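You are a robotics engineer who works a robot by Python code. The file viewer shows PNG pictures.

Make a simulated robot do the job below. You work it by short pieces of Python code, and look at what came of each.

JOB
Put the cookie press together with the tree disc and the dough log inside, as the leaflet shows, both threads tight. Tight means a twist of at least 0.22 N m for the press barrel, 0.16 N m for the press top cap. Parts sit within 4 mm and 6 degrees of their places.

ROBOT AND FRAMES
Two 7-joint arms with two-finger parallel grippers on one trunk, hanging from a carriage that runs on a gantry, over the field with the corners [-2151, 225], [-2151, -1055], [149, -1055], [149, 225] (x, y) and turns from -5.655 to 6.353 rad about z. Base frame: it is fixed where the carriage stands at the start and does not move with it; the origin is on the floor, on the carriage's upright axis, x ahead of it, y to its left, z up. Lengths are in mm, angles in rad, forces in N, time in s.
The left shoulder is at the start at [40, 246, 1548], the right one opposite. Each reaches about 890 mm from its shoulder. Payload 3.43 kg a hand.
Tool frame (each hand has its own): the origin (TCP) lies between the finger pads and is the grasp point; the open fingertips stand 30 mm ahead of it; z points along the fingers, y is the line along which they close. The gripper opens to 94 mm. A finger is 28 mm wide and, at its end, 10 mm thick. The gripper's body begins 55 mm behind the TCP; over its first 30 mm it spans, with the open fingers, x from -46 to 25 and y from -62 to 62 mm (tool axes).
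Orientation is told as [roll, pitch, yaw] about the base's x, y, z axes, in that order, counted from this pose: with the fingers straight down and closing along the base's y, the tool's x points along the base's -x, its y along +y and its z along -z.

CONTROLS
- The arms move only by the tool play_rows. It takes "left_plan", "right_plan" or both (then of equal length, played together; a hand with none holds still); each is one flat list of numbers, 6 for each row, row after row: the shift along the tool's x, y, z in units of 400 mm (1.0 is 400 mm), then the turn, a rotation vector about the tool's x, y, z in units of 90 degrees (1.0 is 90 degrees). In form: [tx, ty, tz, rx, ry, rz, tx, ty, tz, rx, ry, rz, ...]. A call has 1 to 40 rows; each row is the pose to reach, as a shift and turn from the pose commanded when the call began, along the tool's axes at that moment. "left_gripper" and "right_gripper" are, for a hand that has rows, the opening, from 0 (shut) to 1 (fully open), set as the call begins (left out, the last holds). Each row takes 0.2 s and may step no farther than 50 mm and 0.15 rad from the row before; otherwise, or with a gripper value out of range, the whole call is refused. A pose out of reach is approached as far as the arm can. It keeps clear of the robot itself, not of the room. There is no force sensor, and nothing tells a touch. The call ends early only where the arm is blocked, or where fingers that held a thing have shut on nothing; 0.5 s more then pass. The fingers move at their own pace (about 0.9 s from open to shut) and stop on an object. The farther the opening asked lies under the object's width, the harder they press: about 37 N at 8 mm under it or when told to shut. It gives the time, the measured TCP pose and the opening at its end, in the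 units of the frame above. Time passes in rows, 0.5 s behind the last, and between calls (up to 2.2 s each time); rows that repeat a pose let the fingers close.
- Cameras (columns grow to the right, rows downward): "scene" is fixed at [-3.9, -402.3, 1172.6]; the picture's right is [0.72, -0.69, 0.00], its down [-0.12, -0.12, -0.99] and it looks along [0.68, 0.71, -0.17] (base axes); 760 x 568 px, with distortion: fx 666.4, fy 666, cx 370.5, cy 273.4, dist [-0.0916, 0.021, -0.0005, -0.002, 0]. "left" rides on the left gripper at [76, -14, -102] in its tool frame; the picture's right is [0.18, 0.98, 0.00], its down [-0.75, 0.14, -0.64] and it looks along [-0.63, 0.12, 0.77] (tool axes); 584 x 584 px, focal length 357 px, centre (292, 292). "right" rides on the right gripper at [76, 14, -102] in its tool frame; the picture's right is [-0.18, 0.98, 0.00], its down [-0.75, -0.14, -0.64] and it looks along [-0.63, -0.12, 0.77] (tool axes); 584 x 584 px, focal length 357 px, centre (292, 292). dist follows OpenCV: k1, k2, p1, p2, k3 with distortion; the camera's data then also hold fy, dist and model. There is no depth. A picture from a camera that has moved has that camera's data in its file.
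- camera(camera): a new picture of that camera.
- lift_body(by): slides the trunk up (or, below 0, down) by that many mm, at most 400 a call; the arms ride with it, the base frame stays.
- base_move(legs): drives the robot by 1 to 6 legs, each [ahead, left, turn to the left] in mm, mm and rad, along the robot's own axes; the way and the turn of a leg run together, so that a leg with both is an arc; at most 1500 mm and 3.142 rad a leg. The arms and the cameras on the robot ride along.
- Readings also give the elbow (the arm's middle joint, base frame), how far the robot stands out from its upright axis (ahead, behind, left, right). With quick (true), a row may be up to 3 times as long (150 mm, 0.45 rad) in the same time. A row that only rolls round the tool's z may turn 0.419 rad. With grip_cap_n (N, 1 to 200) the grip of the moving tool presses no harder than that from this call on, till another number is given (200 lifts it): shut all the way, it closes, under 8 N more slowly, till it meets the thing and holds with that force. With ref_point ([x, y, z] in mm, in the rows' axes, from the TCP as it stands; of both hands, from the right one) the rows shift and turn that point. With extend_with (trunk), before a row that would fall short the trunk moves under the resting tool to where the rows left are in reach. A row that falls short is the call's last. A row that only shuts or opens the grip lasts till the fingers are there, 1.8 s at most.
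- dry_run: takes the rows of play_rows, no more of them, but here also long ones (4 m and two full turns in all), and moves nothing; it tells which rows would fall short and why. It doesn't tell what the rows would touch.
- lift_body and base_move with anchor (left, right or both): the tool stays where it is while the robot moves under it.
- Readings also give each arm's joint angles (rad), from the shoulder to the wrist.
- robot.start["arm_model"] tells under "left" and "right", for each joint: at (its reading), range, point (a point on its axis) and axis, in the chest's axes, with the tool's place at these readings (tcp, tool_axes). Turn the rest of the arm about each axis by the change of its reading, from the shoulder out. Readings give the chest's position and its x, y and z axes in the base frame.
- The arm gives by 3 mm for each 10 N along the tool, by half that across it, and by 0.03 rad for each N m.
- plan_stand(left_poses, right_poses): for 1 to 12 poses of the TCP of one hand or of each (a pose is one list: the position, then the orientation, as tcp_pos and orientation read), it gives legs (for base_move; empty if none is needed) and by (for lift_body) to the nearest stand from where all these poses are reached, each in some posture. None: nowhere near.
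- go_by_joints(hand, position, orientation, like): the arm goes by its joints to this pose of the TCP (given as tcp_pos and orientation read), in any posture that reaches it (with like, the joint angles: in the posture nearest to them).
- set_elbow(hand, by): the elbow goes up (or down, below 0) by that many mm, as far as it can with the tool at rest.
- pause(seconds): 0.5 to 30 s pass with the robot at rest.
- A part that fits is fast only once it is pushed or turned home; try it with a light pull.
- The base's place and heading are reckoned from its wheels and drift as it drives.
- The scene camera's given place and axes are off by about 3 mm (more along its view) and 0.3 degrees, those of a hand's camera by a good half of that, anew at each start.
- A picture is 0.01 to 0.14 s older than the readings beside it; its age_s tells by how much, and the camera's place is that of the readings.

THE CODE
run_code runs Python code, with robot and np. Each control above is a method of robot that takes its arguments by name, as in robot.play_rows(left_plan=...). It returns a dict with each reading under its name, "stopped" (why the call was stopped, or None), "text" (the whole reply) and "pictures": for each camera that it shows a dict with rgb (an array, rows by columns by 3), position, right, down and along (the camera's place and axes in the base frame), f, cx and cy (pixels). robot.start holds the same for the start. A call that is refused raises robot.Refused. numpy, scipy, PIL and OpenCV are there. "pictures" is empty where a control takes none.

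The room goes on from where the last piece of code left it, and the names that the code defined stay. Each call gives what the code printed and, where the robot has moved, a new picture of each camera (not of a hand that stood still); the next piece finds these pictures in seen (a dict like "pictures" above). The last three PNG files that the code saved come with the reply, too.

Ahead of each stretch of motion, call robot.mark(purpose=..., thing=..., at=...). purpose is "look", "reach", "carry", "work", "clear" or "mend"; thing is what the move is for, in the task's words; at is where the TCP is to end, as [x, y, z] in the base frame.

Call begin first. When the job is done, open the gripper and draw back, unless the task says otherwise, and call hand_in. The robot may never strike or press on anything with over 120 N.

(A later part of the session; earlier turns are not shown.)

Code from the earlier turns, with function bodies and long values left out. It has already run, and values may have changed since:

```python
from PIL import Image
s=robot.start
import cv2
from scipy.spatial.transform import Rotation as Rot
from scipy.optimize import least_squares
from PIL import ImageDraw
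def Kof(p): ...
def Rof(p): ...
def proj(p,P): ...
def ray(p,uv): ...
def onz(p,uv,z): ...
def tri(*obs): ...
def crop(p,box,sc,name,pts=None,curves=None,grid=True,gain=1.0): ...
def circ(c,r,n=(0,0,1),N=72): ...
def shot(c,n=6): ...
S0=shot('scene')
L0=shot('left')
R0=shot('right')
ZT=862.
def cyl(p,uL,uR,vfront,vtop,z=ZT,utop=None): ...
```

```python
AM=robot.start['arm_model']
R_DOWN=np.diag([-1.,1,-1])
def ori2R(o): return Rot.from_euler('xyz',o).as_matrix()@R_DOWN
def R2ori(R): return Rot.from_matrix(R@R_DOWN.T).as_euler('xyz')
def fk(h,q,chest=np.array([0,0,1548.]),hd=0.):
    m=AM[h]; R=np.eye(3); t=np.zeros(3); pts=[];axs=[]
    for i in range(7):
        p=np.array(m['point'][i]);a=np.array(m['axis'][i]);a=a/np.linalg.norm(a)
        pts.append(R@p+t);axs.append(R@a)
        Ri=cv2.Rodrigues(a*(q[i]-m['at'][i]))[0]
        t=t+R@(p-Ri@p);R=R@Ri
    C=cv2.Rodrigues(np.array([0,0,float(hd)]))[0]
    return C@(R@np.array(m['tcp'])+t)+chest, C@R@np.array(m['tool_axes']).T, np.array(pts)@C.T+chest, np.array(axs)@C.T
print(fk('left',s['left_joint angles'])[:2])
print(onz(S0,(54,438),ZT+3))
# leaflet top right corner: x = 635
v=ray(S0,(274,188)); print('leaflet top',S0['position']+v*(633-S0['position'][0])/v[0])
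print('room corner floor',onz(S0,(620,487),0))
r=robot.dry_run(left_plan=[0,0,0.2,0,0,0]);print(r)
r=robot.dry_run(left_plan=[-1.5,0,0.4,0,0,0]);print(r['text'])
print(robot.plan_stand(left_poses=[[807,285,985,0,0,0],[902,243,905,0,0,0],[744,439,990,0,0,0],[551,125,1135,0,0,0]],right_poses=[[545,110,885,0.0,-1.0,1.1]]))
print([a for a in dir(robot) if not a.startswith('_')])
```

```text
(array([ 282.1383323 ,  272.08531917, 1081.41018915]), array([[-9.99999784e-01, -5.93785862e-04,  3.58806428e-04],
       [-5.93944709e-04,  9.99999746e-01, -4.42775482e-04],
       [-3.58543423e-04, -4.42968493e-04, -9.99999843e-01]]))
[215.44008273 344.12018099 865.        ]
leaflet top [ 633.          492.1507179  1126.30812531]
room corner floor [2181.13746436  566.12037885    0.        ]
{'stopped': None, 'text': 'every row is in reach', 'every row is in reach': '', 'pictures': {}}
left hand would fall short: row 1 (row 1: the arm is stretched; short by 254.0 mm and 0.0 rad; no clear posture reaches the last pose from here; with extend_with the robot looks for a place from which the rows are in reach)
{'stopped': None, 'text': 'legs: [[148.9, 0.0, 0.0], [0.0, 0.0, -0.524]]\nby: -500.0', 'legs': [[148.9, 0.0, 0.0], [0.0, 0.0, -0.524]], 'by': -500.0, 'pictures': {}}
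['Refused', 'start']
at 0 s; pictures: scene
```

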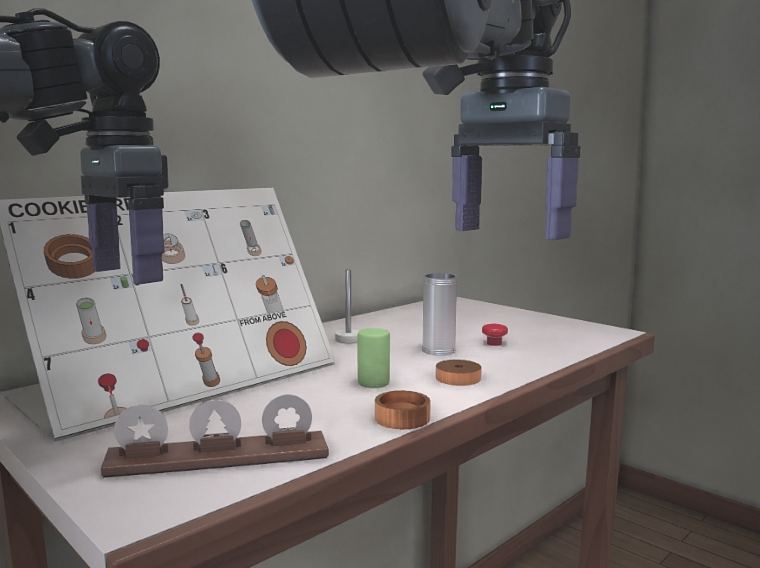

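```python
def rv(R): return Rot.from_matrix(R).as_rotvec()
def Rz(a): return Rot.from_euler('z',a).as_matrix()
def toolR(az,pitch,camup=False):
    # fingers point along azimuth az, pitched down by pitch (deg); camera below (robot side) unless camup
    az=np.radians(az);p=np.radians(pitch)
    z=np.array([np.cos(az)*np.cos(p),np.sin(az)*np.cos(p),-np.sin(p)])
    y=np.array([-np.sin(az),np.cos(az),0]);
    if camup:y=-y
    return np.c_[np.cross(y,z),y,z]
Q0={'left':np.array(s['left_joint angles']),'right':np.array(s['right_joint angles'])}
def jac(P,pts,axs): return np.vstack([np.cross(axs,P-pts).T/300,axs.T])
def ik(h,P,R,q,chest,hd,it=60,k=0.0,qn=None):
    rg=np.array(AM[h]['range']);q=np.array(q,float)
    for i in range(it):
        p,r,pts,axs=fk(h,q,chest,hd)
        e=np.r_[(P-p)/300,rv(R@r.T)]
        if np.linalg.norm(e)<1e-4 and k==0:break
        J=jac(p,pts,axs);Jp=J.T@np.linalg.inv(J@J.T+1e-3*np.eye(6))
        dq=Jp@e
        if k and i<it-10:
            mid=rg.mean(1);hw=(rg[:,1]-rg[:,0])/2
            g=-((q-mid)/hw)**5 if qn is None else (qn-q)
            dq+=k*(np.eye(7)-np.linalg.pinv(J)@J)@g
        dq*=min(1,0.3/max(abs(dq).max(),1e-9))
        q=np.clip(q+dq,rg[:,0],rg[:,1])
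    p,r,pts,axs=fk(h,q,chest,hd)
    return q,np.linalg.norm(P-p),np.linalg.norm(rv(R@r.T)),pts
def simpath(h,q,keys,chest,hd,k=0.0,verbose=True):
    rg=np.array(AM[h]['range']);out=[]
    for name,P,R in keys:
        p0,r0,_,_=fk(h,q,chest,hd);w=rv(R@r0.T);P=np.array(P,float)
        n=int(max(np.linalg.norm(P-p0)/40,np.linalg.norm(w)/.15))+1;me=0
        for t in np.linspace(0,1,n+1)[1:]:
            q,ep,er,pts=ik(h,p0+t*(P-p0),Rot.from_rotvec(w*t).as_matrix()@r0,q,chest,hd,it=15,k=k);me=max(me,ep)
        if verbose:print(f'{name:10s}',np.round(q,2),'err',round(ep,1),round(er,2),'mx',round(me),'marg',round(np.minimum(q-rg[:,0],rg[:,1]-q).min(),2),'elb',np.round(pts[3]),'px',np.round(proj(S0,pts[[3,5]])).ravel())
        out.append((q,pts))
    return out
def tip(P,R,d=26): return np.array(P,float)-d*R[:,2]
np.set_printoptions(suppress=True,linewidth=200)
for chest,hd in [((149,0,1448),-0.4),((149,0,1370),-0.4),((149,-60,1420),-0.2)]:
    chest=np.array(chest,float);print('====',chest,hd)
    V=lambda a:toolR(a,90)
    simpath('left',Q0['left'],[('barrel',(807,285,985),V(20)),('barrel@',(551,125,1010),V(20)),('dough',(619,245,950),V(20)),('dough@',(551,125,1100),V(20)),('plunger',(744,439,995),V(50)),('pl@',(551,125,1140),V(50)),('cap',(720,174,898),V(20)),('knob',(902,243,910),V(20)),('knobT',tip((902,243,886),toolR(10,60)),toolR(10,60)),('knobT@',tip((551,125,1110),toolR(10,60)),toolR(10,60))],chest,hd,k=0.1)
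    A=toolR(58.7,30);B=toolR(58.7,120);C=toolR(80,30)
    simpath('right',Q0['right'],[('disc',tip((332,185,899),A),A),('disc@',tip((551,125,893),B),B),('ring',tip((551,125,875),C),C)],chest,hd,k=0.1)
    A=toolR(58.7,12,1);B=toolR(58.7,102,1);C=toolR(80,12,1)
    for mid in (120,-60):
        simpath('right',Q0['right'],[('mid',(400,50,1050),V(mid)),('disc',tip((332,185,899),A),A),('disc@',tip((551,125,893),B),B),('ring',tip((551,125,875),C),C)],chest,hd,k=0.1)
```

```text
2.37  0.25 -2.01  0.6 ] err 35.5 0.19 mx 35 marg 0.0 elb [ 274.  270. 1113.] px [115. 219. 404.  50.]
plunger    [ 0.24  0.32  0.71  1.37  0.37 -1.77  0.15] err 0.0 0.0 mx 0 marg 0.24 elb [ 421.  288. 1147.] px [228. 181. 347. 152.]
pl@        [-0.09  0.06  0.04  2.44  0.1  -2.01  1.17] err 66.3 0.35 mx 66 marg 0.0 elb [ 292.  232. 1109.] px [148. 224. 402.   5.]
cap        [ 0.14  0.04  0.3   1.44  0.1  -1.58  0.35] err 0.0 0.0 mx 0 marg 0.43 elb [ 360.  203. 1117.] px [221. 214. 462. 221.]
knob       [ 0.81  0.34  0.3   0.38 -0.01 -1.24  0.31] err 12.7 0.01 mx 13 marg 0.34 elb [ 559.  228. 1252.] px [348.  94. 493. 201.]
knobT      [ 0.33  0.25  0.24  1.06 -0.01 -0.94  0.31] err 0.0 0.0 mx 0 marg 0.66 elb [ 442.  244. 1150.] px [264. 179. 467. 226.]
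knobT@     [-0.25  0.83 -0.47  2.51  0.18 -1.82  1.21] err 38.0 0.1 mx 38 marg 0.0 elb [ 347.  445. 1209.] px [111. 131. 357.  64.]
disc       [-0.27  0.16 -1.16  1.58 -0.14 -0.33 -0.25] err 0.0 0.0 mx 0 marg 0.56 elb [   8. -234. 1118.] px [-126.  421.  207.  384.]
disc@      [ 0.88 -0.4  -0.89  0.03 -0.39 -1.43  0.11] err 393.7 0.46 mx 394 marg 0.0 elb [ 377. -196. 1271.] px [591.  -5. 673. 300.]
ring       [ 0.53 -0.17 -1.16  0.72 -0.77  0.1   0.  ] err 0.0 0.0 mx 0 marg 0.23 elb [ 287. -233. 1171.] px [563. 164. 518. 361.]
mid        [ 0.02 -0.17 -1.09  1.84 -0.14 -2.   -1.26] err 0.0 0.0 mx 0 marg 0.01 elb [ 142. -173. 1119.] px [241. 292. 348.  82.]
disc       [ 0.51 -0.4  -2.57  0.99 -1.47 -1.88  1.11] err 186.6 1.34 mx 223 marg 0.0 elb [ 264. -155. 1169.] px [414. 166. 174. 508.]
disc@      [ 0.57 -0.4  -0.96  0.41 -0.43 -1.48 -3.  ] err 244.9 0.34 mx 245 marg 0.0 elb [ 314. -168. 1203.] px [489. 106. 514. 330.]
ring       [ 0.63 -0.24 -1.81  0.45 -0.11  0.85 -2.56] err 0.0 0.0 mx 0 marg 0.16 elb [ 303. -211. 1184.] px [544. 137. 534. 431.]
mid        [ 0.22 -0.11 -1.33  1.83  0.45 -2.01  1.57] err 2.2 0.01 mx 2 marg 0.0 elb [ 189. -213. 1124.] px [392. 279. 348.  82.]
disc       [-0.57 -0.21 -0.39  1.29 -0.88 -0.13  2.3 ] err 0.0 0.0 mx 28 marg 0.19 elb [ -19. -107. 1155.] px [-284.  220.  211.  476.]
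disc@      [ 0.46 -0.4  -1.    0.48  0.09 -1.52  2.77] err 246.7 0.32 mx 247 marg 0.0 elb [ 289. -156. 1185.] px [445. 136. 501. 342.]
ring       [ 0.5  -0.4   0.98  0.04 -0.44 -1.04  1.14] err 43.7 0.05 mx 44 marg 0.0 elb [ 288. -209. 1174.] px [523. 158. 562. 457.]
==== [ 149.    0. 1370.] -0.4
barrel     [ 0.39  0.27  0.41  1.45  0.2  -1.92  0.07] err 0.0 0.0 mx 0 marg 0.09 elb [ 460.  246. 1082.] px [276. 236. 442. 158.]
barrel@    [-0.21  0.06  0.03  2.35  0.12 -2.01  0.63] err 26.3 0.14 mx 26 marg 0.0 elb [ 255.  247. 1033.] px [111. 301. 404. 133.]
dough      [-0.14  0.05  0.38  2.07  0.26 -1.97  0.14] err 0.0 0.0 mx 0 marg 0.04 elb [ 275.  245. 1032.] px [131. 300. 373. 184.]
dough@     [ 0.04  0.07  0.05  2.51  0.09 -2.01  0.65] err 103.6 0.55 mx 104 marg 0.0 elb [ 333.  218. 1034.] px [194. 294. 396.  28.]
plunger    [ 0.26  0.35  0.74  1.53  0.19 -1.97  0.29] err 0.0 0.0 mx 9 marg 0.04 elb [ 430.  298. 1076.] px [231. 239. 347. 152.]
pl@        [ 0.21  0.04  0.07  2.51  0.03 -2.01  1.18] err 144.1 0.72 mx 144 marg 0.0 elb [ 382.  187. 1046.] px [250. 280. 399. -16.]
cap        [ 0.13  0.07  0.25  1.64  0.17 -1.79  0.32] err 0.0 0.0 mx 0 marg 0.21 elb [ 364.  212. 1040.] px [223. 285. 462. 221.]
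knob       [ 0.74  0.31  0.33  0.72  0.08 -1.51  0.22] err 0.0 0.0 mx 0 marg 0.5 elb [ 544.  221. 1154.] px [343. 174. 498. 204.]
knobT      [ 0.32  0.21  0.31  1.31  0.06 -1.16  0.17] err 0.0 0.0 mx 0 marg 0.61 elb [ 433.  234. 1066.] px [264. 252. 467. 226.]
knobT@     [-0.18  0.61 -0.28  2.51  0.11 -2.01  0.99] err 78.6 0.14 mx 79 marg 0.0 elb [ 335.  390. 1086.] px [125. 232. 384. 100.]
disc       [-0.31  0.19 -1.18  1.84 -0.11 -0.54 -0.25] err 0.0 0.0 mx 0 marg 0.59 elb [  -9. -240. 1044.] px [-156.  760.  207.  384.]
disc@      [ 0.59 -0.4  -1.    0.43 -0.   -1.92 -0.26] err 311.3 0.45 mx 311 marg 0.0 elb [ 318. -169. 1129.] px [492. 235. 542. 384.]
ring       [ 0.18 -0.37 -0.32  1.02 -1.13 -0.72 -0.4 ] err 0.0 0.0 mx 68 marg 0.03 elb [ 219. -155. 1068.] px [353. 364. 518. 361.]
mid        [ 0.1  -0.24 -1.14  1.95 -0.01 -2.01 -1.33] err 40.1 0.21 mx 40 marg 0.0 elb [ 175. -160. 1051.] px [291. 418. 348.  78.]
disc       [ 0.82 -0.4  -2.57  1.42 -1.47 -2.01  0.97] err 167.7 0.98 mx 197 marg 0.0 elb [ 337. -186. 1143.] px [535. 211. 236. 522.]
disc@      [ 1.01 -0.4  -1.52  0.29 -1.47 -0.63 -1.8 ] err 302.8 0.47 mx 303 marg 0.0 elb [ 388. -193. 1213.] px [593.  95. 609. 315.]
ring       [ 0.75  0.01 -1.74  1.03 -0.16  0.54 -2.49] err 0.0 0.0 mx 3 marg 0.41 elb [ 310. -306. 1119.] px [728. 283. 534. 431.]
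mid        [ 0.18 -0.21 -1.21  1.95  0.16 -2.01  1.74] err 40.7 0.21 mx 41 marg 0.0 elb [ 193. -177. 1052.] px [343. 416. 348.  77.]
disc       [-0.71 -0.16 -0.5   1.64 -0.83 -0.26  2.45] err 0.0 0.0 mx 36 marg 0.24 elb [ -63. -104. 1099.] px [-443.  411.  211.  476.]
disc@      [ 0.44 -0.4  -1.07  0.82  0.25 -1.79  2.63] err 179.4 0.25 mx 179 marg 0.0 elb [ 282. -152. 1104.] px [429. 280. 471. 310.]
ring       [ 0.31 -0.38 -0.11  0.62 -1.25 -0.44  2.49] err 0.0 0.0 mx 94 marg 0.02 elb [ 256. -172. 1081.] px [425. 332. 534. 431.]
==== [ 149.  -60. 1420.] -0.2
barrel     [ 0.57  0.22  0.29  1.09  0.15 -1.7   0.03] err 0.0 0.0 mx 0 marg 0.31 elb [ 452.  214. 1160.] px [286. 171. 442. 158.]
barrel@    [-0.16  0.12 -0.08  2.15  0.27 -2.    0.4 ] err 0.0 0.0 mx 0 marg 0.01 elb [ 223.  217. 1083.] px [ 87. 258. 404. 135.]
dough      [-0.02  0.07  0.28  1.82  0.29 -1.83 -0.01] err 0.0 0.0 mx 0 marg 0.18 elb [ 267.  200. 1082.] px [139. 256. 373. 184.]
dough@     [-0.02  0.09 -0.02  2.32  0.13 -2.01  0.47] err 55.7 0.29 mx 56 marg 0.0 elb [ 268.  197. 1082.] px [142. 256. 403.  45.]
plunger    [ 0.47  0.36  0.53  1.16  0.25 -1.75  0.2 ] err 0.0 0.0 mx 0 marg 0.26 elb [ 425.  273. 1155.] px [238. 175. 347. 152.]
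pl@        [ 0.09  0.05  0.02  2.38  0.06 -2.01  1.01] err 88.1 0.46 mx 88 marg 0.0 elb [ 301.  177. 1086.] px [183. 251. 400.  -3.]
cap        [ 0.27  0.05  0.19  1.35  0.05 -1.62  0.31] err 0.0 0.0 mx 0 marg 0.39 elb [ 358.  173. 1102.] px [236. 230. 462. 221.]
knob       [ 0.89  0.25  0.19  0.4  -0.01 -1.3   0.25] err 41.5 0.02 mx 41 marg 0.37 elb [ 522.  208. 1238.] px [336. 103. 482. 195.]
knobT      [ 0.53  0.22  0.13  0.88 -0.05 -0.92  0.23] err 0.0 0.0 mx 0 marg 0.62 elb [ 442.  210. 1151.] px [281. 179. 467. 226.]
knobT@     [-0.26  0.45 -0.2   2.51  0.01 -1.84  0.77] err 31.8 0.08 mx 32 marg 0.0 elb [ 215.  321. 1114.] px [ 40. 218. 355.  59.]
disc       [-0.08  0.1  -1.46  1.56  0.27 -0.39 -0.05] err 0.0 0.0 mx 0 marg 0.5 elb [ 114. -306. 1081.] px [447. 533. 207. 384.]
disc@      [ 1.09 -0.4  -0.57  0.03  0.4  -1.36 -0.49] err 448.5 0.63 mx 448 marg 0.0 elb [ 446. -221. 1303.] px [680. -41. 746. 187.]
ring       [ 0.16 -0.34 -0.3   0.93 -0.89 -0.57 -0.54] err 0.0 0.0 mx 59 marg 0.06 elb [ 242. -206. 1112.] px [459. 287. 518. 361.]
mid        [ 0.08 -0.23 -1.11  1.82 -0.06 -2.01 -1.12] err 10.1 0.05 mx 10 marg 0.0 elb [ 199. -216. 1098.] px [414. 336. 348.  82.]
disc       [ 0.85 -0.4  -2.57  1.29 -1.18 -1.73  0.7 ] err 225.9 1.02 mx 226 marg 0.0 elb [ 376. -206. 1199.] px [602. 117. 303. 484.]
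disc@      [ 0.68 -0.4  -0.77  0.39 -0.71 -1.52 -2.67] err 227.9 0.31 mx 259 marg 0.0 elb [ 374. -201. 1199.] px [594. 116. 535. 302.]
ring       [ 0.62 -0.03 -1.65  0.84 -0.07  0.54 -2.56] err 0.0 0.0 mx 0 marg 0.37 elb [ 338. -307. 1144.] px [753. 224. 534. 431.]
mid        [ 0.24 -0.17 -1.28  1.81  0.37 -2.01  1.8 ] err 12.8 0.07 mx 13 marg 0.0 elb [ 240. -240. 1103.] px [516. 319. 348.  82.]
disc       [-0.6  -0.23 -0.56  1.35 -0.59 -0.01  2.36] err 0.0 0.0 mx 0 marg 0.17 elb [  -3. -186. 1136.] px [-208.  308.  211.  476.]
disc@      [ 0.53 -0.4  -0.89  0.52  0.1  -1.59  2.88] err 231.4 0.31 mx 231 marg 0.0 elb [ 337. -191. 1169.] px [544. 166. 519. 322.]
ring       [ 0.41 -0.36  0.01  0.29 -1.07 -0.26  2.23] err 0.0 0.0 mx 16 marg 0.04 elb [ 316. -222. 1142.] px [571. 218. 534. 431.]
at 0 s; pictures: none, as the robot has not moved
```

```python
CMD={h:[np.array(s[h+'_tcp_pos']),ori2R(s[h+'_orientation'])] for h in('left','right')}
def rel(h,poses):
    p0,r0=CMD[h];o=[]
    for P,R in poses: o+=list(r0.T@(np.array(P,float)-p0)/400)+list(rv(r0.T@R)/(np.pi/2))
    return [float(x) for x in o]
def drystand(h,keys,chest,hd):
    C=Rz(-hd);poses=[(C@(np.array(P,float)-chest)+[0,0,1548],C@R) for n,P,R in keys]
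    try: t=robot.dry_run(**{h+'_plan':rel(h,poses)})['text']
    except robot.Refused as e: t='REF '+str(e)
    print(h,[k[0] for k in keys],'\n   ',t)
V=lambda a:toolR(a,90)
for chest,hd in [((149,-100,1450),-0.3),((149,-60,1480),-0.35)]:
    chest=np.array(chest,float);print('====',chest,hd)
    K=toolR(10,55)
    drystand('left',[('barrel',(807,285,985),V(20)),('barrel@',(551,125,1010),V(20)),('dough',(619,245,950),V(20)),('dough@',(551,125,1100),V(20)),('plunger',(744,439,995),V(50)),('pl@',(551,125,1140),V(50)),('cap',(720,174,898),V(20)),('cap@',(551,125,1120),V(20)),('knobT',tip((902,243,886),K),K),('knobT@',tip((551,125,1110),K),K)],chest,hd)
    A=toolR(58.7,30);C=toolR(75,15,1)
    B=toolR(58.7,60,1)
    for sg in(1,-1):
        M=toolR(58.7,45)@Rz(sg*np.pi/2)
        drystand('right',[('disc',tip((332,185,899),A),A),('mid',tip((440,150,960),M),M),('disc@',tip((551,125,893),B),B),('ring',tip((551,125,875),C),C)],chest,hd)
        simpath('right',Q0['right'],[('disc',tip((332,185,899),A),A),('mid',tip((440,150,960),M),M),('disc@',tip((551,125,893),B),B),('ring',tip((551,125,875),C),C)],chest,hd,k=0.05)
```

```text
==== [ 149. -100. 1450.] -0.3
left ['barrel', 'barrel@', 'dough', 'dough@', 'plunger', 'pl@', 'cap', 'cap@', 'knobT', 'knobT@'] 
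    left hand would fall short: row 1, 2, 3, 4, 5, 6, 7, 8, 9, 10 (row 1: the arm would meet the robot's body; short by 359.0 mm and 0.628 rad; the last pose is in reach with the trunk moved by -450.0 mm; with extend_with the robot looks for a place from which the rows are in reach)
right ['disc', 'mid', 'disc@', 'ring'] 
    right hand would fall short: row 2, 3, 4 (row 2: the arm would meet the robot's body; short by 60.0 mm and 0.733 rad; the last pose is in reach with the trunk moved by -100.0 mm; with extend_with the robot looks for a place from which the rows are in reach)
disc       [-0.09 -0.05 -1.5   1.32  0.2  -0.3  -0.05] err 0.0 0.0 mx 0 marg 0.35 elb [ 103. -294. 1114.] px [381. 405. 207. 384.]
mid        [-0.31 -0.3  -0.98  1.5   0.08 -0.85  0.95] err 0.0 0.0 mx 0 marg 0.1 elb [  77. -203. 1144.] px [112. 255. 338. 231.]
disc@      [ 0.15 -0.4  -0.88  0.95 -0.05 -0.93  2.78] err 56.3 0.07 mx 56 marg 0.0 elb [ 222. -219. 1154.] px [455. 203. 451. 288.]
ring       [ 0.53 -0.4  -1.37  0.19 -0.42  0.64  3.  ] err 46.2 0.26 mx 46 marg 0.0 elb [ 313. -240. 1195.] px [605. 115. 550. 449.]
right ['disc', 'mid', 'disc@', 'ring'] 
    right hand would fall short: row 3, 4 (row 3: the arm would meet the other arm; short by 125.0 mm and 4.485 rad; the last pose is in reach with the trunk moved by -100.0 mm; with extend_with the robot looks for a place from which the rows are in reach)
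disc       [-0.09 -0.05 -1.5   1.32  0.2  -0.3  -0.05] err 0.0 0.0 mx 0 marg 0.35 elb [ 103. -294. 1114.] px [381. 405. 207. 384.]
mid        [ 0.51 -0.1  -1.67  1.49 -0.19 -0.8  -0.82] err 0.0 0.0 mx 0 marg 0.3 elb [ 288. -332. 1157.] px [784. 202. 338. 231.]
disc@      [ 0.85 -0.4  -1.83  0.86 -0.59 -0.42 -1.91] err 19.8 0.02 mx 20 marg 0.0 elb [ 372. -259. 1246.] px [692.  25. 444. 261.]
ring       [ 0.56 -0.38 -1.9   0.36  0.13  0.63 -2.35] err 0.0 0.0 mx 0 marg 0.02 elb [ 305. -246. 1187.] px [607. 131. 518. 423.]
==== [ 149.  -60. 1480.] -0.35
left ['barrel', 'barrel@', 'dough', 'dough@', 'plunger', 'pl@', 'cap', 'cap@', 'knobT', 'knobT@'] 
    left hand would fall short: row 1, 2, 4, 5, 6, 7, 8, 10 (row 1: the arm would meet the robot's body; short by 335.0 mm and 0.663 rad; no clear posture reaches the last pose from here; it does with the tool turned by [0.035, 0.244, 0.105] rad about the base axes; with extend_with the robot looks for a place from which the rows are in reach)
right ['disc', 'mid', 'disc@', 'ring'] 
    right hand would fall short: row 3, 4 (row 3: the arm would meet the robot's body; short by 131.0 mm and 1.623 rad; the last pose is in reach with the trunk moved by -100.0 mm; with extend_with the robot looks for a place from which the rows are in reach)
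disc       [-0.17  0.01 -1.33  1.32  0.04 -0.22 -0.17] err 0.0 0.0 mx 0 marg 0.41 elb [  64. -263. 1145.] px [162. 285. 207. 384.]
mid        [-0.34 -0.26 -0.87  1.5  -0.07 -0.83  0.93] err 0.0 0.0 mx 0 marg 0.14 elb [  57. -170. 1171.] px [  6. 166. 338. 231.]
disc@      [ 0.11 -0.4  -0.79  0.93 -0.06 -0.89  2.64] err 42.6 0.05 mx 43 marg 0.0 elb [ 205. -180. 1181.] px [366. 140. 445. 278.]
ring       [ 0.54 -0.4  -1.63  0.03 -0.26  0.86  3.  ] err 77.0 0.47 mx 77 marg 0.0 elb [ 300. -206. 1221.] px [533.  64. 578. 459.]
right ['disc', 'mid', 'disc@', 'ring'] 
    right hand would fall short: row 3, 4 (row 3: the arm would meet the robot's body; short by 90.0 mm and 3.246 rad; the last pose is in reach with the trunk moved by -100.0 mm; with extend_with the robot looks for a place from which the rows are in reach)
disc       [-0.17  0.01 -1.33  1.32  0.04 -0.22 -0.17] err 0.0 0.0 mx 0 marg 0.41 elb [  64. -263. 1145.] px [162. 285. 207. 384.]
mid        [ 0.44 -0.02 -1.63  1.5  -0.18 -0.72 -0.97] err 0.0 0.0 mx 0 marg 0.38 elb [ 247. -319. 1173.] px [718. 162. 338. 231.]
disc@      [ 0.82 -0.38 -1.87  0.85 -0.54 -0.36 -1.97] err 0.0 0.0 mx 0 marg 0.02 elb [ 357. -235. 1266.] px [639. -13. 431. 253.]
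ring       [ 0.54 -0.35 -1.81  0.33  0.    0.72 -2.51] err 12.9 0.0 mx 13 marg 0.05 elb [ 293. -222. 1211.] px [553.  82. 517. 416.]
at 0 s; pictures: scene
```

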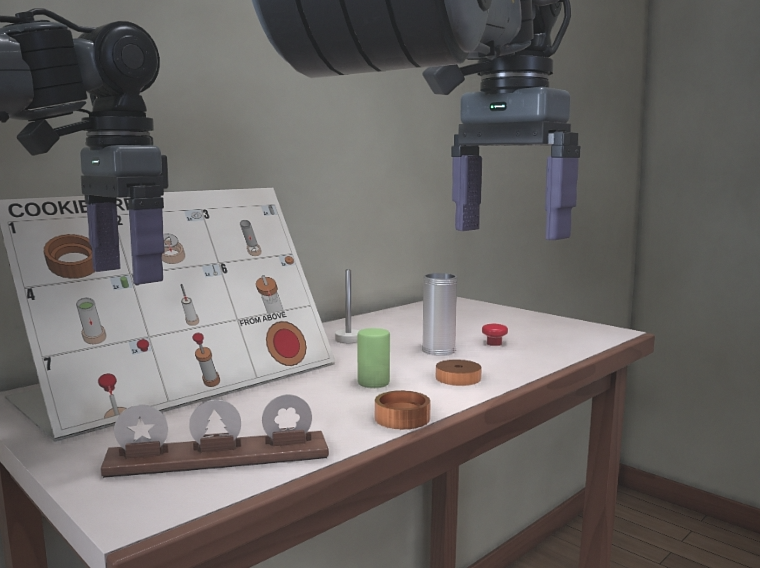

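```python
def drystand(h,keys,chest,hd,n=None,other=None):
    C=Rz(-hd);poses=[];p0,r0=CMD[h];n=n or max(1,40//len(keys))
    for nm,P,R in keys:
        P=C@(np.array(P,float)-chest)+[0,0,1548];R=C@R;w=rv(R@r0.T)
        for t in np.linspace(0,1,n+1)[1:]: poses.append((p0+t*(P-p0),Rot.from_rotvec(w*t).as_matrix()@r0))
        p0,r0=P,R
    kw={h+'_plan':rel(h,poses)}
    oh='left' if h=='right' else 'right'
    d=np.array([-150,-300,-50.]) if oh=='right' else np.array([300,100,0.])
    kw[oh+'_plan']=rel(oh,[(CMD[oh][0]+d*min(1,(i+1)/3),CMD[oh][1]) for i in range(len(poses))])
    try: t=robot.dry_run(**kw)['text']
    except robot.Refused as e: t='REF '+str(e)
    print(h,n,[k[0] for k in keys],'\n   ',t)
for chest,hd in [((149,-50,1420),0),((149,-20,1440),-0.15),((149,0,1470),-0.3)]:
    chest=np.array(chest,float);print('====',chest,hd)
    K=toolR(5,45)
    drystand('left',[('barrel',(807,285,985),V(0)),('barrel@',(551,125,1010),V(0)),('dough',(619,245,950),V(0)),('dough@',(551,125,1100),V(0))],chest,hd)
    drystand('left',[('plunger',(744,439,995),V(30)),('pl@',(551,125,1140),V(0)),('cap',(720,174,898),V(0)),('cap@',(551,125,1120),V(0))],chest,hd)
    drystand('left',[('knobT',tip((902,243,886),K),K),('knobT@',tip((551,125,1100),K),K)],chest,hd)
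    A=toolR(58.7,30);C=toolR(70,15,1);B=toolR(70,60,1);M=toolR(58.7,45)@Rz(-np.pi/2)
    drystand('right',[('disc',tip((332,185,899),A),A),('mid',tip((440,150,960),M),M),('disc@',tip((551,125,893),B),B),('ring',tip((551,125,875),C),C)],chest,hd)
    C=toolR(70,30);B=toolR(50,72)
    drystand('right',[('disc@',tip((551,125,893),B),B),('ring',tip((551,125,875),C),C)],chest,hd)
```

```text
, 18, 19, 20, 21, 22, 23, 24, 25, 26, 27, 28, 29, 30, 31, 32, 33, 34, 35, 36, 37, 38, 39, 40 (row 1: the arm would meet the robot's body; short by 96.0 mm and 0.0 rad; another posture of the arm reaches the last pose; with extend_with the robot looks for a place from which the rows are in reach)
right hand would fall short: row 5, 6, 7, 8, 9, 10, 11, 12, 13, 14, 15, 16, 17, 18, 19, 20, 21, 22, 23, 24, 25, 26, 27, 28, 29, 30, 31, 32, 33, 34, 35, 36, 37, 38, 39, 40 (row 5: the arm would meet the robot's body; short by 7.0 mm and 0.017 rad; another posture of the arm reaches the last pose; with extend_with the robot looks for a place from which the rows are in reach)
==== [ 149.  -20. 1440.] -0.15
left 10 ['barrel', 'barrel@', 'dough', 'dough@'] 
    left hand would fall short: row 1, 2, 3, 4, 5, 6, 7, 8, 9, 10, 11, 12, 13, 14, 15, 16, 17, 18, 19, 20, 21, 22, 23, 24, 25, 26, 27, 28, 29, 30, 31, 32, 33, 34, 35, 36, 37, 38, 39, 40 (row 1: the arm would meet the robot's body; short by 26.0 mm and 0.0 rad; the last pose is in reach with the trunk moved by -350.0 mm; with extend_with the robot looks for a place from which the rows are in reach)
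right hand would fall short: row 2, 3, 4, 5, 6, 7, 8, 9, 10, 11, 12, 13, 14, 15, 16, 17, 18, 19, 20, 21, 22, 23, 24, 25, 26, 27, 28, 29, 30, 31, 32, 33, 34, 35, 36, 37, 38, 39, 40 (row 2: the arm would meet the robot's body; short by 45.0 mm and 0.0 rad; another posture of the arm reaches the last pose; with extend_with the robot looks for a place from which the rows are in reach)
left 10 ['plunger', 'pl@', 'cap', 'cap@'] 
    left hand would fall short: row 1, 2, 3, 4, 5, 6, 7, 8, 9, 10, 11, 12, 13, 14, 15, 16, 17, 18, 19, 20, 21, 22, 23, 24, 25, 26, 27, 28, 29, 30, 31, 32, 33, 34, 35, 36, 37, 38, 39, 40 (row 1: the arm would meet the robot's body; short by 27.0 mm and 0.052 rad; the last pose is in reach with the trunk moved by -300.0 mm; with extend_with the robot looks for a place from which the rows are in reach)
right hand would fall short: row 2, 3, 4, 5, 6, 7, 8, 9, 10, 11, 12, 13, 14, 15, 16, 17, 18, 19, 20, 21, 22, 23, 24, 25, 26, 27, 28, 29, 30, 31, 32, 33, 34, 35, 36, 37, 38, 39, 40 (row 2: the arm would meet the robot's body; short by 45.0 mm and 0.0 rad; another posture of the arm reaches the last pose; with extend_with the robot looks for a place from which the rows are in reach)
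left 20 ['knobT', 'knobT@'] 
    left hand would fall short: row 40 (row 40: the arm would meet the robot's body; short by 12.0 mm and 0.0 rad; another posture of the arm reaches the last pose; with extend_with the robot looks for a place from which the rows are in reach)
right hand would fall short: row 2, 3, 4, 5, 6, 7, 8, 9, 10, 11, 12, 13, 14, 15, 16, 17, 18, 19, 20, 21, 22, 23, 24, 25, 26, 27, 28, 29, 30, 31, 32, 33, 34, 35, 36, 37, 38, 39, 40 (row 2: the arm would meet the robot's body; short by 45.0 mm and 0.0 rad; another posture of the arm reaches the last pose; with extend_with the robot looks for a place from which the rows are in reach)
right 10 ['disc', 'mid', 'disc@', 'ring'] 
    left hand would fall short: row 1, 2, 3, 4, 5, 6, 7, 8, 9, 10, 11, 12, 13, 14, 15, 16, 17, 18, 19, 20, 21, 22, 23, 24, 25, 26, 27, 28, 29, 30, 31, 32, 33, 34, 35, 36, 37, 38, 39, 40 (row 1: the arm would meet the robot's body; short by 96.0 mm and 0.0 rad; another posture of the arm reaches the last pose; with extend_with the robot looks for a place from which the rows are in reach)
right hand would fall short: row 23 (row 23: the arm would meet the robot's body; short by 9.0 mm and 4.014 rad; another posture of the arm reaches the last pose; with extend_with the robot looks for a place from which the rows are in reach)
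right 20 ['disc@', 'ring'] 
    left hand would fall short: row 1, 2, 3, 4, 5, 6, 7, 8, 9, 10, 11, 12, 13, 14, 15, 16, 17, 18, 19, 20, 21, 22, 23, 24, 25, 26, 27, 28, 29, 30, 31, 32, 33, 34, 35, 36, 37, 38, 39, 40 (row 1: the arm would meet the robot's body; short by 96.0 mm and 0.0 rad; another posture of the arm reaches the last pose; with extend_with the robot looks for a place from which the rows are in reach)
right hand would fall short: row 4, 5, 6, 7, 8, 9, 10, 11, 12, 13, 14, 15, 16, 17, 18, 19, 20, 21, 22, 23, 24, 25, 26, 27, 28, 29, 30, 31, 32, 33, 34, 35, 36, 37, 38, 39, 40 (row 4: the arm would meet the robot's body; short by 7.0 mm and 0.017 rad; another posture of the arm reaches the last pose; with extend_with the robot looks for a place from which the rows are in reach)
==== [ 149.    0. 1470.] -0.3
left 10 ['barrel', 'barrel@', 'dough', 'dough@'] 
    left hand would fall short: row 1, 2, 3, 4, 5, 6, 7, 8, 9, 10, 11, 12, 13, 14, 15, 16, 17, 18, 19, 20, 21, 22, 23, 24, 33, 34, 35, 36, 37, 38, 39, 40 (row 1: the arm would meet the robot's body; short by 20.0 mm and 0.035 rad; another posture of the arm reaches the last pose; with extend_with the robot looks for a place from which the rows are in reach)
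right hand would fall short: row 2, 3, 4, 5, 6, 7, 8, 9, 10, 11, 12, 13, 14, 15, 16, 17, 18, 19, 20, 21, 22, 23, 24, 25, 26, 27, 28, 29, 30, 31, 32, 33, 34, 35, 36, 37, 38, 39, 40 (row 2: the arm would meet the robot's body; short by 45.0 mm and 0.0 rad; another posture of the arm reaches the last pose; with extend_with the robot looks for a place from which the rows are in reach)
left 10 ['plunger', 'pl@', 'cap', 'cap@'] 
    left hand would fall short: row 1, 2, 3, 4, 5, 6, 7, 8, 9, 10, 11, 12, 13, 14, 15, 16, 17, 18, 19, 20, 21, 22, 23, 24, 25, 26, 27, 35, 37, 38, 39, 40 (row 1: the arm would meet the robot's body; short by 18.0 mm and 0.052 rad; another posture of the arm reaches the last pose; with extend_with the robot looks for a place from which the rows are in reach)
right hand would fall short: row 2, 3, 4, 5, 6, 7, 8, 9, 10, 11, 12, 13, 14, 15, 16, 17, 18, 19, 20, 21, 22, 23, 24, 25, 26, 27, 28, 29, 30, 31, 32, 33, 34, 35, 36, 37, 38, 39, 40 (row 2: the arm would meet the robot's body; short by 45.0 mm and 0.0 rad; another posture of the arm reaches the last pose; with extend_with the robot looks for a place from which the rows are in reach)
left 20 ['knobT', 'knobT@'] 
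    right hand would fall short: row 2, 3, 4, 5, 6, 7, 8, 9, 10, 11, 12, 13, 14, 15, 16, 17, 18, 19, 20, 21, 22, 23, 24, 25, 26, 27, 28, 29, 30, 31, 32, 33, 34, 35, 36, 37, 38, 39, 40 (row 2: the arm would meet the robot's body; short by 45.0 mm and 0.0 rad; another posture of the arm reaches the last pose; with extend_with the robot looks for a place from which the rows are in reach)
right 10 ['disc', 'mid', 'disc@', 'ring'] 
    left hand would fall short: row 1, 2, 3, 4, 5, 6, 7, 8, 9, 10, 11, 12, 13, 14, 15, 16, 17, 18, 19, 20, 21, 22, 23, 24, 25, 26, 27, 28, 29, 30, 31, 32, 33, 34, 35, 36, 37, 38, 39, 40 (row 1: the arm would meet the robot's body; short by 96.0 mm and 0.0 rad; another posture of the arm reaches the last pose; with extend_with the robot looks for a place from which the rows are in reach)
right hand would fall short: row 22 (row 22: the arm would meet the robot's body; short by 10.0 mm and 4.468 rad; another posture of the arm reaches the last pose; with extend_with the robot looks for a place from which the rows are in reach)
right 20 ['disc@', 'ring'] 
    left hand would fall short: row 1, 2, 3, 4, 5, 6, 7, 8, 9, 10, 11, 12, 13, 14, 15, 16, 17, 18, 19, 20, 21, 22, 23, 24, 25, 26, 27, 28, 29, 30, 31, 32, 33, 34, 35, 36, 37, 38, 39, 40 (row 1: the arm would meet the robot's body; short by 96.0 mm and 0.0 rad; another posture of the arm reaches the last pose; with extend_with the robot looks for a place from which the rows are in reach)
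right hand would fall short: row 4, 5, 6, 7, 8, 9, 10, 11, 12, 13, 14, 15, 16, 17, 18, 19, 20, 21, 22, 23, 24, 25, 26, 27, 28, 29, 30, 31, 32, 33, 34, 35, 36, 37, 38, 39, 40 (row 4: the arm would meet the robot's body; short by 18.0 mm and 0.052 rad; another posture of the arm reaches the last pose; with extend_with the robot looks for a place from which the rows are in reach)
at 0 s; pictures: scene
```

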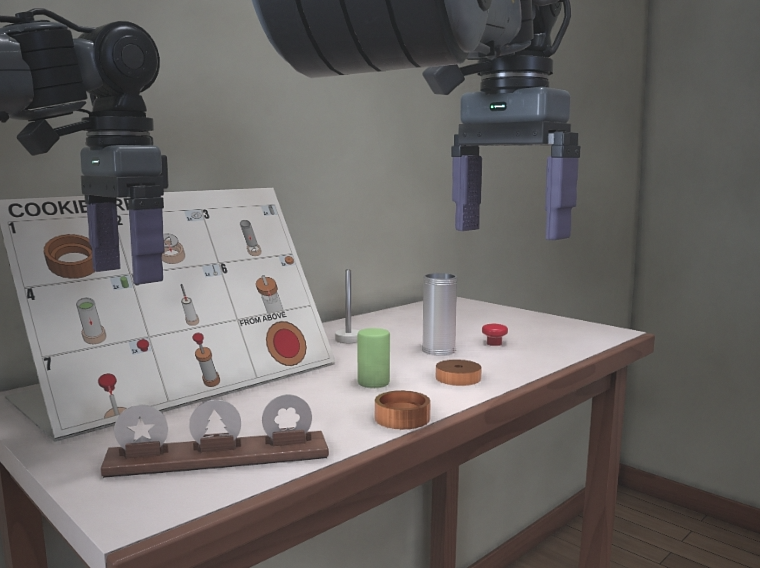

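```python
def ik_sw(h,P,R,q,chest,hd,sw,it=80):
    # IK with elbow swivel sw (deg, 0 = elbow down, + = outwards)
    q=np.array(q,float);sg=1 if h=='left' else -1
    def swv(pts):
        u=pts[5]-pts[1];u/=np.linalg.norm(u);d=np.array([0,0,-1.]);d-=u*(d@u);d/=np.linalg.norm(d);l=np.cross(u,d)*sg
        e=pts[3]-pts[1];return np.arctan2(e@l,e@d)
    def f(q):
        p,r,pts,_=fk(h,q,chest,hd);return np.r_[(P-p)/300,rv(R@r.T),0.1*(swv(pts)-np.radians(sw))]
    rg=np.array(AM[h]['range'])
    o=least_squares(f,np.clip(q,rg[:,0]+.01,rg[:,1]-.01),bounds=(rg[:,0],rg[:,1]),max_nfev=40)
    return o.x,np.linalg.norm(o.fun[:6])*300,fk(h,o.x,chest,hd)[2]
def show(h,nm,P,R,q,chest,hd,sws):
    for sw in sws:
        q,e,pts=ik_sw(h,np.array(P,float),R,q,chest,hd,sw)
        print(f'{h[0]} {nm:8s} sw{sw:3d}',np.round(q,2),'e',round(e,1),'elb',np.round(pts[3]),'px',np.round(proj(S0,pts[[3,5]])).ravel())
for chest,hd in [((149,-30,1420),0),((149,0,1450),-0.2)]:
    chest=np.array(chest,float);print('====',chest,hd)
    K=toolR(5,50);ql=[0.3,0.6,-0.4,1.4,0.5,-1.6,0.5]
    for nm,P,R in [('barrel',(807,285,985),V(0)),('barrel@',(551,125,1010),V(0)),('plunger',(744,439,995),V(30)),('pl@',(551,125,1140),V(0)),('cap',(720,174,898),V(0)),('knobT',tip((902,243,886),K),K),('knobT@',tip((551,125,1100),K),K)]:
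        show('left',nm,P,R,ql,chest,hd,(40,65))
    A=toolR(58.7,30);C=toolR(70,12,1);B=toolR(70,60,1)
    show('right','disc',tip((332,185,899),A),A,[0,0,-1.5,1.3,0,-.3,0],chest,hd,(10,45))
    show('right','disc@',tip((551,125,893),B),B,[.8,-.2,-1.8,1,-.5,-.4,-1.9],chest,hd,(45,80))
    show('right','ringU',tip((551,125,875),C),C,[.6,0,-1.8,1,0,.6,-2.4],chest,hd,(45,80))
    C=toolR(70,30)
    show('right','ringD',tip((551,125,875),C),C,[.6,0,-1.8,1,0,.6,.6],chest,hd,(45,80))
```

```text
==== [ 149.  -30. 1420.] 0
l barrel   sw 40 [ 0.96  0.21 -0.04  0.48 -0.91 -1.37  0.75] e 0.0 elb [ 479.  286. 1256.] px [267.  91. 442. 158.]
l barrel   sw 65 [ 1.04  0.23 -0.18  0.35 -0.99 -1.24  0.86] e 0.0 elb [ 490.  289. 1279.] px [273.  72. 442. 158.]
l barrel@  sw 40 [ 0.12  0.25 -0.56  1.97  0.65 -2.01 -0.05] e 5.7 elb [ 254.  282. 1093.] px [ 92. 239. 402. 138.]
l barrel@  sw 65 [ 0.14  0.29 -0.63  1.96  0.77 -2.01 -0.1 ] e 9.6 elb [ 262.  294. 1097.] px [ 95. 233. 401. 139.]
l plunger  sw 40 [ 0.86  0.45  0.14  0.58 -1.24 -1.39  1.32] e 0.0 elb [ 440.  367. 1247.] px [205. 101. 347. 152.]
l plunger  sw 65 [ 0.96  0.51 -0.15  0.47 -1.32 -1.15  1.47] e 0.0 elb [ 450.  379. 1274.] px [207.  80. 347. 152.]
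l pl@      sw 40 [ 0.02  0.07 -0.31  2.21  0.11 -2.01  0.22] e 82.1 elb [ 225.  229. 1082.] px [ 85. 258. 378.  67.]
l pl@      sw 65 [ 0.03  0.11 -0.35  2.21  0.18 -2.01  0.2 ] e 82.5 elb [ 229.  242. 1083.] px [ 84. 255. 378.  67.]
l cap      sw 40 [ 0.69  0.17 -0.33  0.8  -1.2  -1.21  1.33] e 0.0 elb [ 426.  264. 1181.] px [242. 152. 462. 221.]
l cap      sw 65 [ 0.83  0.26 -0.71  0.74 -1.28 -0.88  1.59] e 0.0 elb [ 451.  282. 1213.] px [250. 125. 462. 221.]
l knobT    sw 40 [ 0.73  0.22 -0.56  0.64 -0.19 -0.58  0.73] e 0.0 elb [ 433.  274. 1190.] px [241. 145. 450. 241.]
l knobT    sw 65 [ 0.84  0.3  -0.94  0.62 -0.3  -0.49  1.14] e 0.0 elb [ 449.  293. 1214.] px [244. 125. 450. 241.]
l knobT@   sw 40 [ 0.13  0.69 -0.75  2.47 -0.06 -1.66  1.1 ] e 0.0 elb [ 248.  415. 1150.] px [ 42. 181. 314.  62.]
l knobT@   sw 65 [ 0.7   0.87 -1.49  2.46  0.68 -1.68  0.91] e 0.0 elb [ 348.  454. 1236.] px [108. 110. 314.  62.]
r disc     sw 10 [ 0.11  0.22 -1.68  1.65  0.57 -0.46  0.18] e 0.0 elb [ 223. -319. 1084.] px [674. 416. 207. 384.]
r disc     sw 45 [ 0.55  0.07 -2.22  1.62  0.83 -0.68  0.6 ] e 0.0 elb [ 350. -277. 1120.] px [695. 264. 207. 384.]
r disc@    sw 45 [ 0.57  0.12 -1.16  1.41 -0.8  -0.76 -2.33] e 0.0 elb [ 382. -288. 1140.] px [741. 223. 451. 252.]
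r disc@    sw 80 [ 0.98  0.13 -1.71  1.44 -0.65 -0.49 -1.84] e 0.0 elb [ 468. -291. 1226.] px [799.  77. 451. 252.]
r ringU    sw 45 [ 0.36  0.26 -1.3   1.2  -0.03  0.3  -2.72] e 0.0 elb [ 316. -336. 1110.] px [801. 310. 504. 439.]
r ringU    sw 80 [ 0.73  0.21 -2.06  1.14  0.6   0.18 -2.13] e 0.0 elb [ 403. -320. 1159.] px [818. 189. 504. 439.]
r ringD    sw 45 [ 0.41  0.3  -1.27  1.4  -0.22 -0.15  0.47] e 0.0 elb [ 331. -347. 1119.] px [838. 289. 491. 366.]
r ringD    sw 80 [ 0.84  0.28 -1.95  1.4   0.18 -0.14  0.97] e 0.0 elb [ 430. -342. 1189.] px [880. 135. 491. 366.]
==== [ 149.    0. 1450.] -0.2
l barrel   sw 40 [ 0.78  0.39  0.03  0.67 -1.26 -1.3   1.15] e 0.0 elb [ 500.  312. 1248.] px [269.  99. 442. 158.]
l barrel   sw 65 [ 0.88  0.48 -0.33  0.59 -1.34 -1.    1.35] e 0.0 elb [ 516.  326. 1278.] px [272.  77. 442. 158.]
l barrel@  sw 40 [ 0.09  0.43 -0.67  2.    1.08 -2.01 -0.14] e 1.8 elb [ 312.  344. 1137.] px [120. 192. 403. 135.]
l barrel@  sw 65 [ 0.11  0.45 -0.72  1.99  1.15 -2.01 -0.16] e 5.6 elb [ 319.  349. 1141.] px [124. 188. 401. 137.]
l plunger  sw 40 [ 0.41  0.27  0.45  1.22  0.29 -1.72 -0.08] e 2.4 elb [ 410.  305. 1166.] px [212. 165. 347. 151.]
l plunger  sw 65 [ 0.41  0.28  0.43  1.22  0.33 -1.72 -0.1 ] e 4.0 elb [ 410.  306. 1166.] px [211. 165. 348. 151.]
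l pl@      sw 40 [-0.12  0.13 -0.22  2.31  0.18 -2.01  0.29] e 63.3 elb [ 234.  272. 1112.] px [ 76. 222. 378.  54.]
l pl@      sw 65 [-0.1   0.2  -0.28  2.31  0.29 -2.01  0.26] e 64.0 elb [ 244.  292. 1115.] px [ 78. 218. 377.  54.]
l cap      sw 40 [ 0.52  0.31 -0.24  0.97 -1.25 -1.16  1.48] e 0.0 elb [ 440.  291. 1183.] px [239. 151. 462. 221.]
l cap      sw 65 [ 0.67  0.45 -0.67  0.95 -1.28 -0.82  1.76] e 0.0 elb [ 472.  319. 1219.] px [248. 122. 462. 221.]
l knobT    sw 40 [ 0.51  0.38 -0.42  0.87 -0.13 -0.63  0.79] e 0.0 elb [ 436.  309. 1185.] px [228. 149. 450. 241.]
l knobT    sw 65 [ 0.64  0.52 -0.84  0.86 -0.23 -0.57  1.23] e 0.0 elb [ 462.  339. 1218.] px [233. 124. 450. 241.]
l knobT@   sw 40 [-0.03  0.73 -0.59  2.49 -0.5  -1.68  1.63] e 0.0 elb [ 298.  439. 1186.] px [ 75. 150. 314.  62.]
l knobT@   sw 65 [ 0.53  1.   -1.34  2.5   0.19 -1.68  1.47] e 0.0 elb [ 400.  474. 1273.] px [138.  85. 314.  62.]
r disc     sw 10 [ 0.11  0.25 -1.66  1.6   0.35 -0.34  0.18] e 0.0 elb [ 160. -309. 1116.] px [561. 362. 207. 384.]
r disc     sw 45 [ 0.53  0.1  -2.23  1.57  0.65 -0.52  0.63] e 0.0 elb [ 291. -290. 1148.] px [681. 218. 207. 384.]
r disc@    sw 45 [ 0.58 -0.01 -1.24  1.23 -0.77 -0.66 -2.51] e 0.0 elb [ 335. -257. 1172.] px [653. 162. 451. 252.]
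r disc@    sw 80 [ 0.94 -0.01 -1.76  1.25 -0.63 -0.37 -2.02] e 0.0 elb [ 410. -268. 1245.] px [733.  35. 451. 252.]
r ringU    sw 45 [ 0.41  0.09 -1.3   0.92 -0.24  0.47 -2.87] e 0.0 elb [ 280. -277. 1141.] px [642. 233. 504. 439.]
r ringU    sw 80 [ 0.69  0.02 -2.14  0.85  0.58  0.38 -2.05] e 0.0 elb [ 343. -271. 1179.] px [688. 150. 504. 439.]
r ringD    sw 45 [ 0.45  0.15 -1.3   1.17 -0.35 -0.01  0.36] e 0.0 elb [ 288. -299. 1148.] px [700. 220. 491. 366.]
r ringD    sw 80 [ 0.81  0.13 -1.97  1.19  0.1   0.05  0.92] e 0.0 elb [ 369. -310. 1207.] px [789.  93. 491. 366.]
at 0 s; pictures: none, as the robot has not moved
```

```python
from scipy.ndimage import map_coordinates,gaussian_filter
def samp(p,uv):
    a=np.asarray(p['rgb'],float)
    return np.stack([map_coordinates(a[...,c],[uv[...,1],uv[...,0]],order=3,mode='nearest') for c in range(3)],-1)
def edges(p,curve,w=3.0,mask=None,thr=4):
    # snap the points of a pixel curve to the strongest colour edge along its normal
    t=np.gradient(curve,axis=0);t/=np.linalg.norm(t,axis=1)[:,None];n=np.c_[t[:,1],-t[:,0]]
    d=np.arange(-w,w+.01,.1);uv=curve[:,None]+n[:,None]*d[None,:,None]
    c=sum(samp(p,uv+t[:,None]*k) for k in(-1,0,1))/3
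    g=np.linalg.norm(np.gradient(gaussian_filter(c,(0,4,0),mode='nearest'),axis=1),axis=2)*10
    i=g.argmax(1);ok=(i>1)&(i<len(d)-2)&(g.max(1)>thr)
    if mask is not None: ok&=mask
    return uv[np.arange(len(i)),i][ok]
def dcurve(pts,curve):
    a=curve[:-1];b=curve[1:];ab=b-a;L=(ab**2).sum(1)
    t=np.clip(((pts[:,None]-a)*ab).sum(2)/L,0,1);v=pts[:,None]-(a+t[...,None]*ab);D=np.linalg.norm(v,axis=2);i=D.argmin(1);k=np.arange(len(i))
    return D[k,i]*np.sign(ab[i,0]*v[k,i,1]-ab[i,1]*v[k,i,0])
def onplane(p,uvs,P0,n):
    n=np.array(n,float);V_=np.array([ray(p,uv) for uv in uvs]);return p['position']+V_*(((np.array(P0)-p['position'])@n)/(V_@n))[:,None]
def fitcirc(p,c,r,n=(0,0,1),w=3,sel=None,fixr=False,N=120,thr=4):
    c=np.array(c,float);n=np.array(n,float);n/=np.linalg.norm(n)
    for ww in(w,min(w,2),min(w,1.5)):
        C=circ(c,r,n,N);cv=proj(p,C);e=edges(p,cv,ww,None if sel is None else sel(cv,C-c),thr)
        X=onplane(p,e,c,n);c0=c.copy();r0=r
        o=least_squares(lambda x:np.r_[np.linalg.norm(X-x[:3],axis=1)-(r0 if fixr else x[3]),100*(x[:3]-c0)@n],np.r_[c,r],loss='soft_l1',f_scale=.2)
        c=o.x[:3];r=r0 if fixr else o.x[3]
    return c,r,e,np.median(abs(o.fun[:-1]))
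nD=np.array([np.cos(np.radians(58.7)),np.sin(np.radians(58.7)),0])
print('disc tops from left cam',onz(L0,(222,96),926),onz(L0,(167,177.5),926),onz(L0,(250,55),900),onz(L0,(191.5,140),905))
P0=onz(L0,(167,177.5),926);cs=[];es=[]
for uv in[(140.5,430),(214.5,423.5),(286.3,417.5)]:
    c=onplane(S0,[uv],P0,nD)[0];c,r,e,m=fitcirc(S0,c,26.5,nD,sel=lambda cv,d:d[:,2]>-10);print(c,2*r,m);cs.append(proj(S0,circ(c,r,nD)))
crop(S0,(90,385,340,490),6,'a.png',curves=cs)
cs=[]
for z,r0 in[(885.5,33.5),(885.5,27.5)]:
    c,r,e,m=fitcirc(R0,onz(R0,(477.5,92),z),r0,w=3);print('ring R',c,2*r,m);cs.append(proj(R0,circ(c,r)))
    c2,r2,e,m=fitcirc(S0,onz(S0,(402,399.5),z),r0,w=1.5);print('ring S',c2,2*r2,m)
for z in(872,):cs.append(proj(R0,circ([c[0],c[1],z],r)));cs.append(proj(R0,circ([c[0],c[1],z],22.5)))
crop(R0,(420,30,530,140),10,'b.png',curves=cs)
```

```text
disc tops from left cam [263.02842763 223.80864552 926.        ] [324.74863923 186.79757976 926.        ] [240.9275587  237.20687897 900.        ] [301.54899063 200.1412444  905.        ]
[265.99781246 222.51864234 900.15878995] 53.88975123778885 0.1588054474070546
[330.17364154 183.49912665 900.47542466] 53.48318329665023 0.14460291135826253
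[394.27491339 144.52494247 900.51619109] 53.359993164308825 0.10405554220646351
ring R [550.89983793 126.99082243 885.5       ] 67.4709784101981 0.19193100525539109
ring S [553.08856342 126.18559343 885.5       ] 66.91379340184132 0.20728094917957662
ring R [550.93515544 127.12686623 885.5       ] 55.87923875159461 0.06894189542023099
ring S [556.03570246 128.50965387 885.5       ] 60.680228547571744 0.7585756845635636
at 0 s; pictures: a.png, b.png
```

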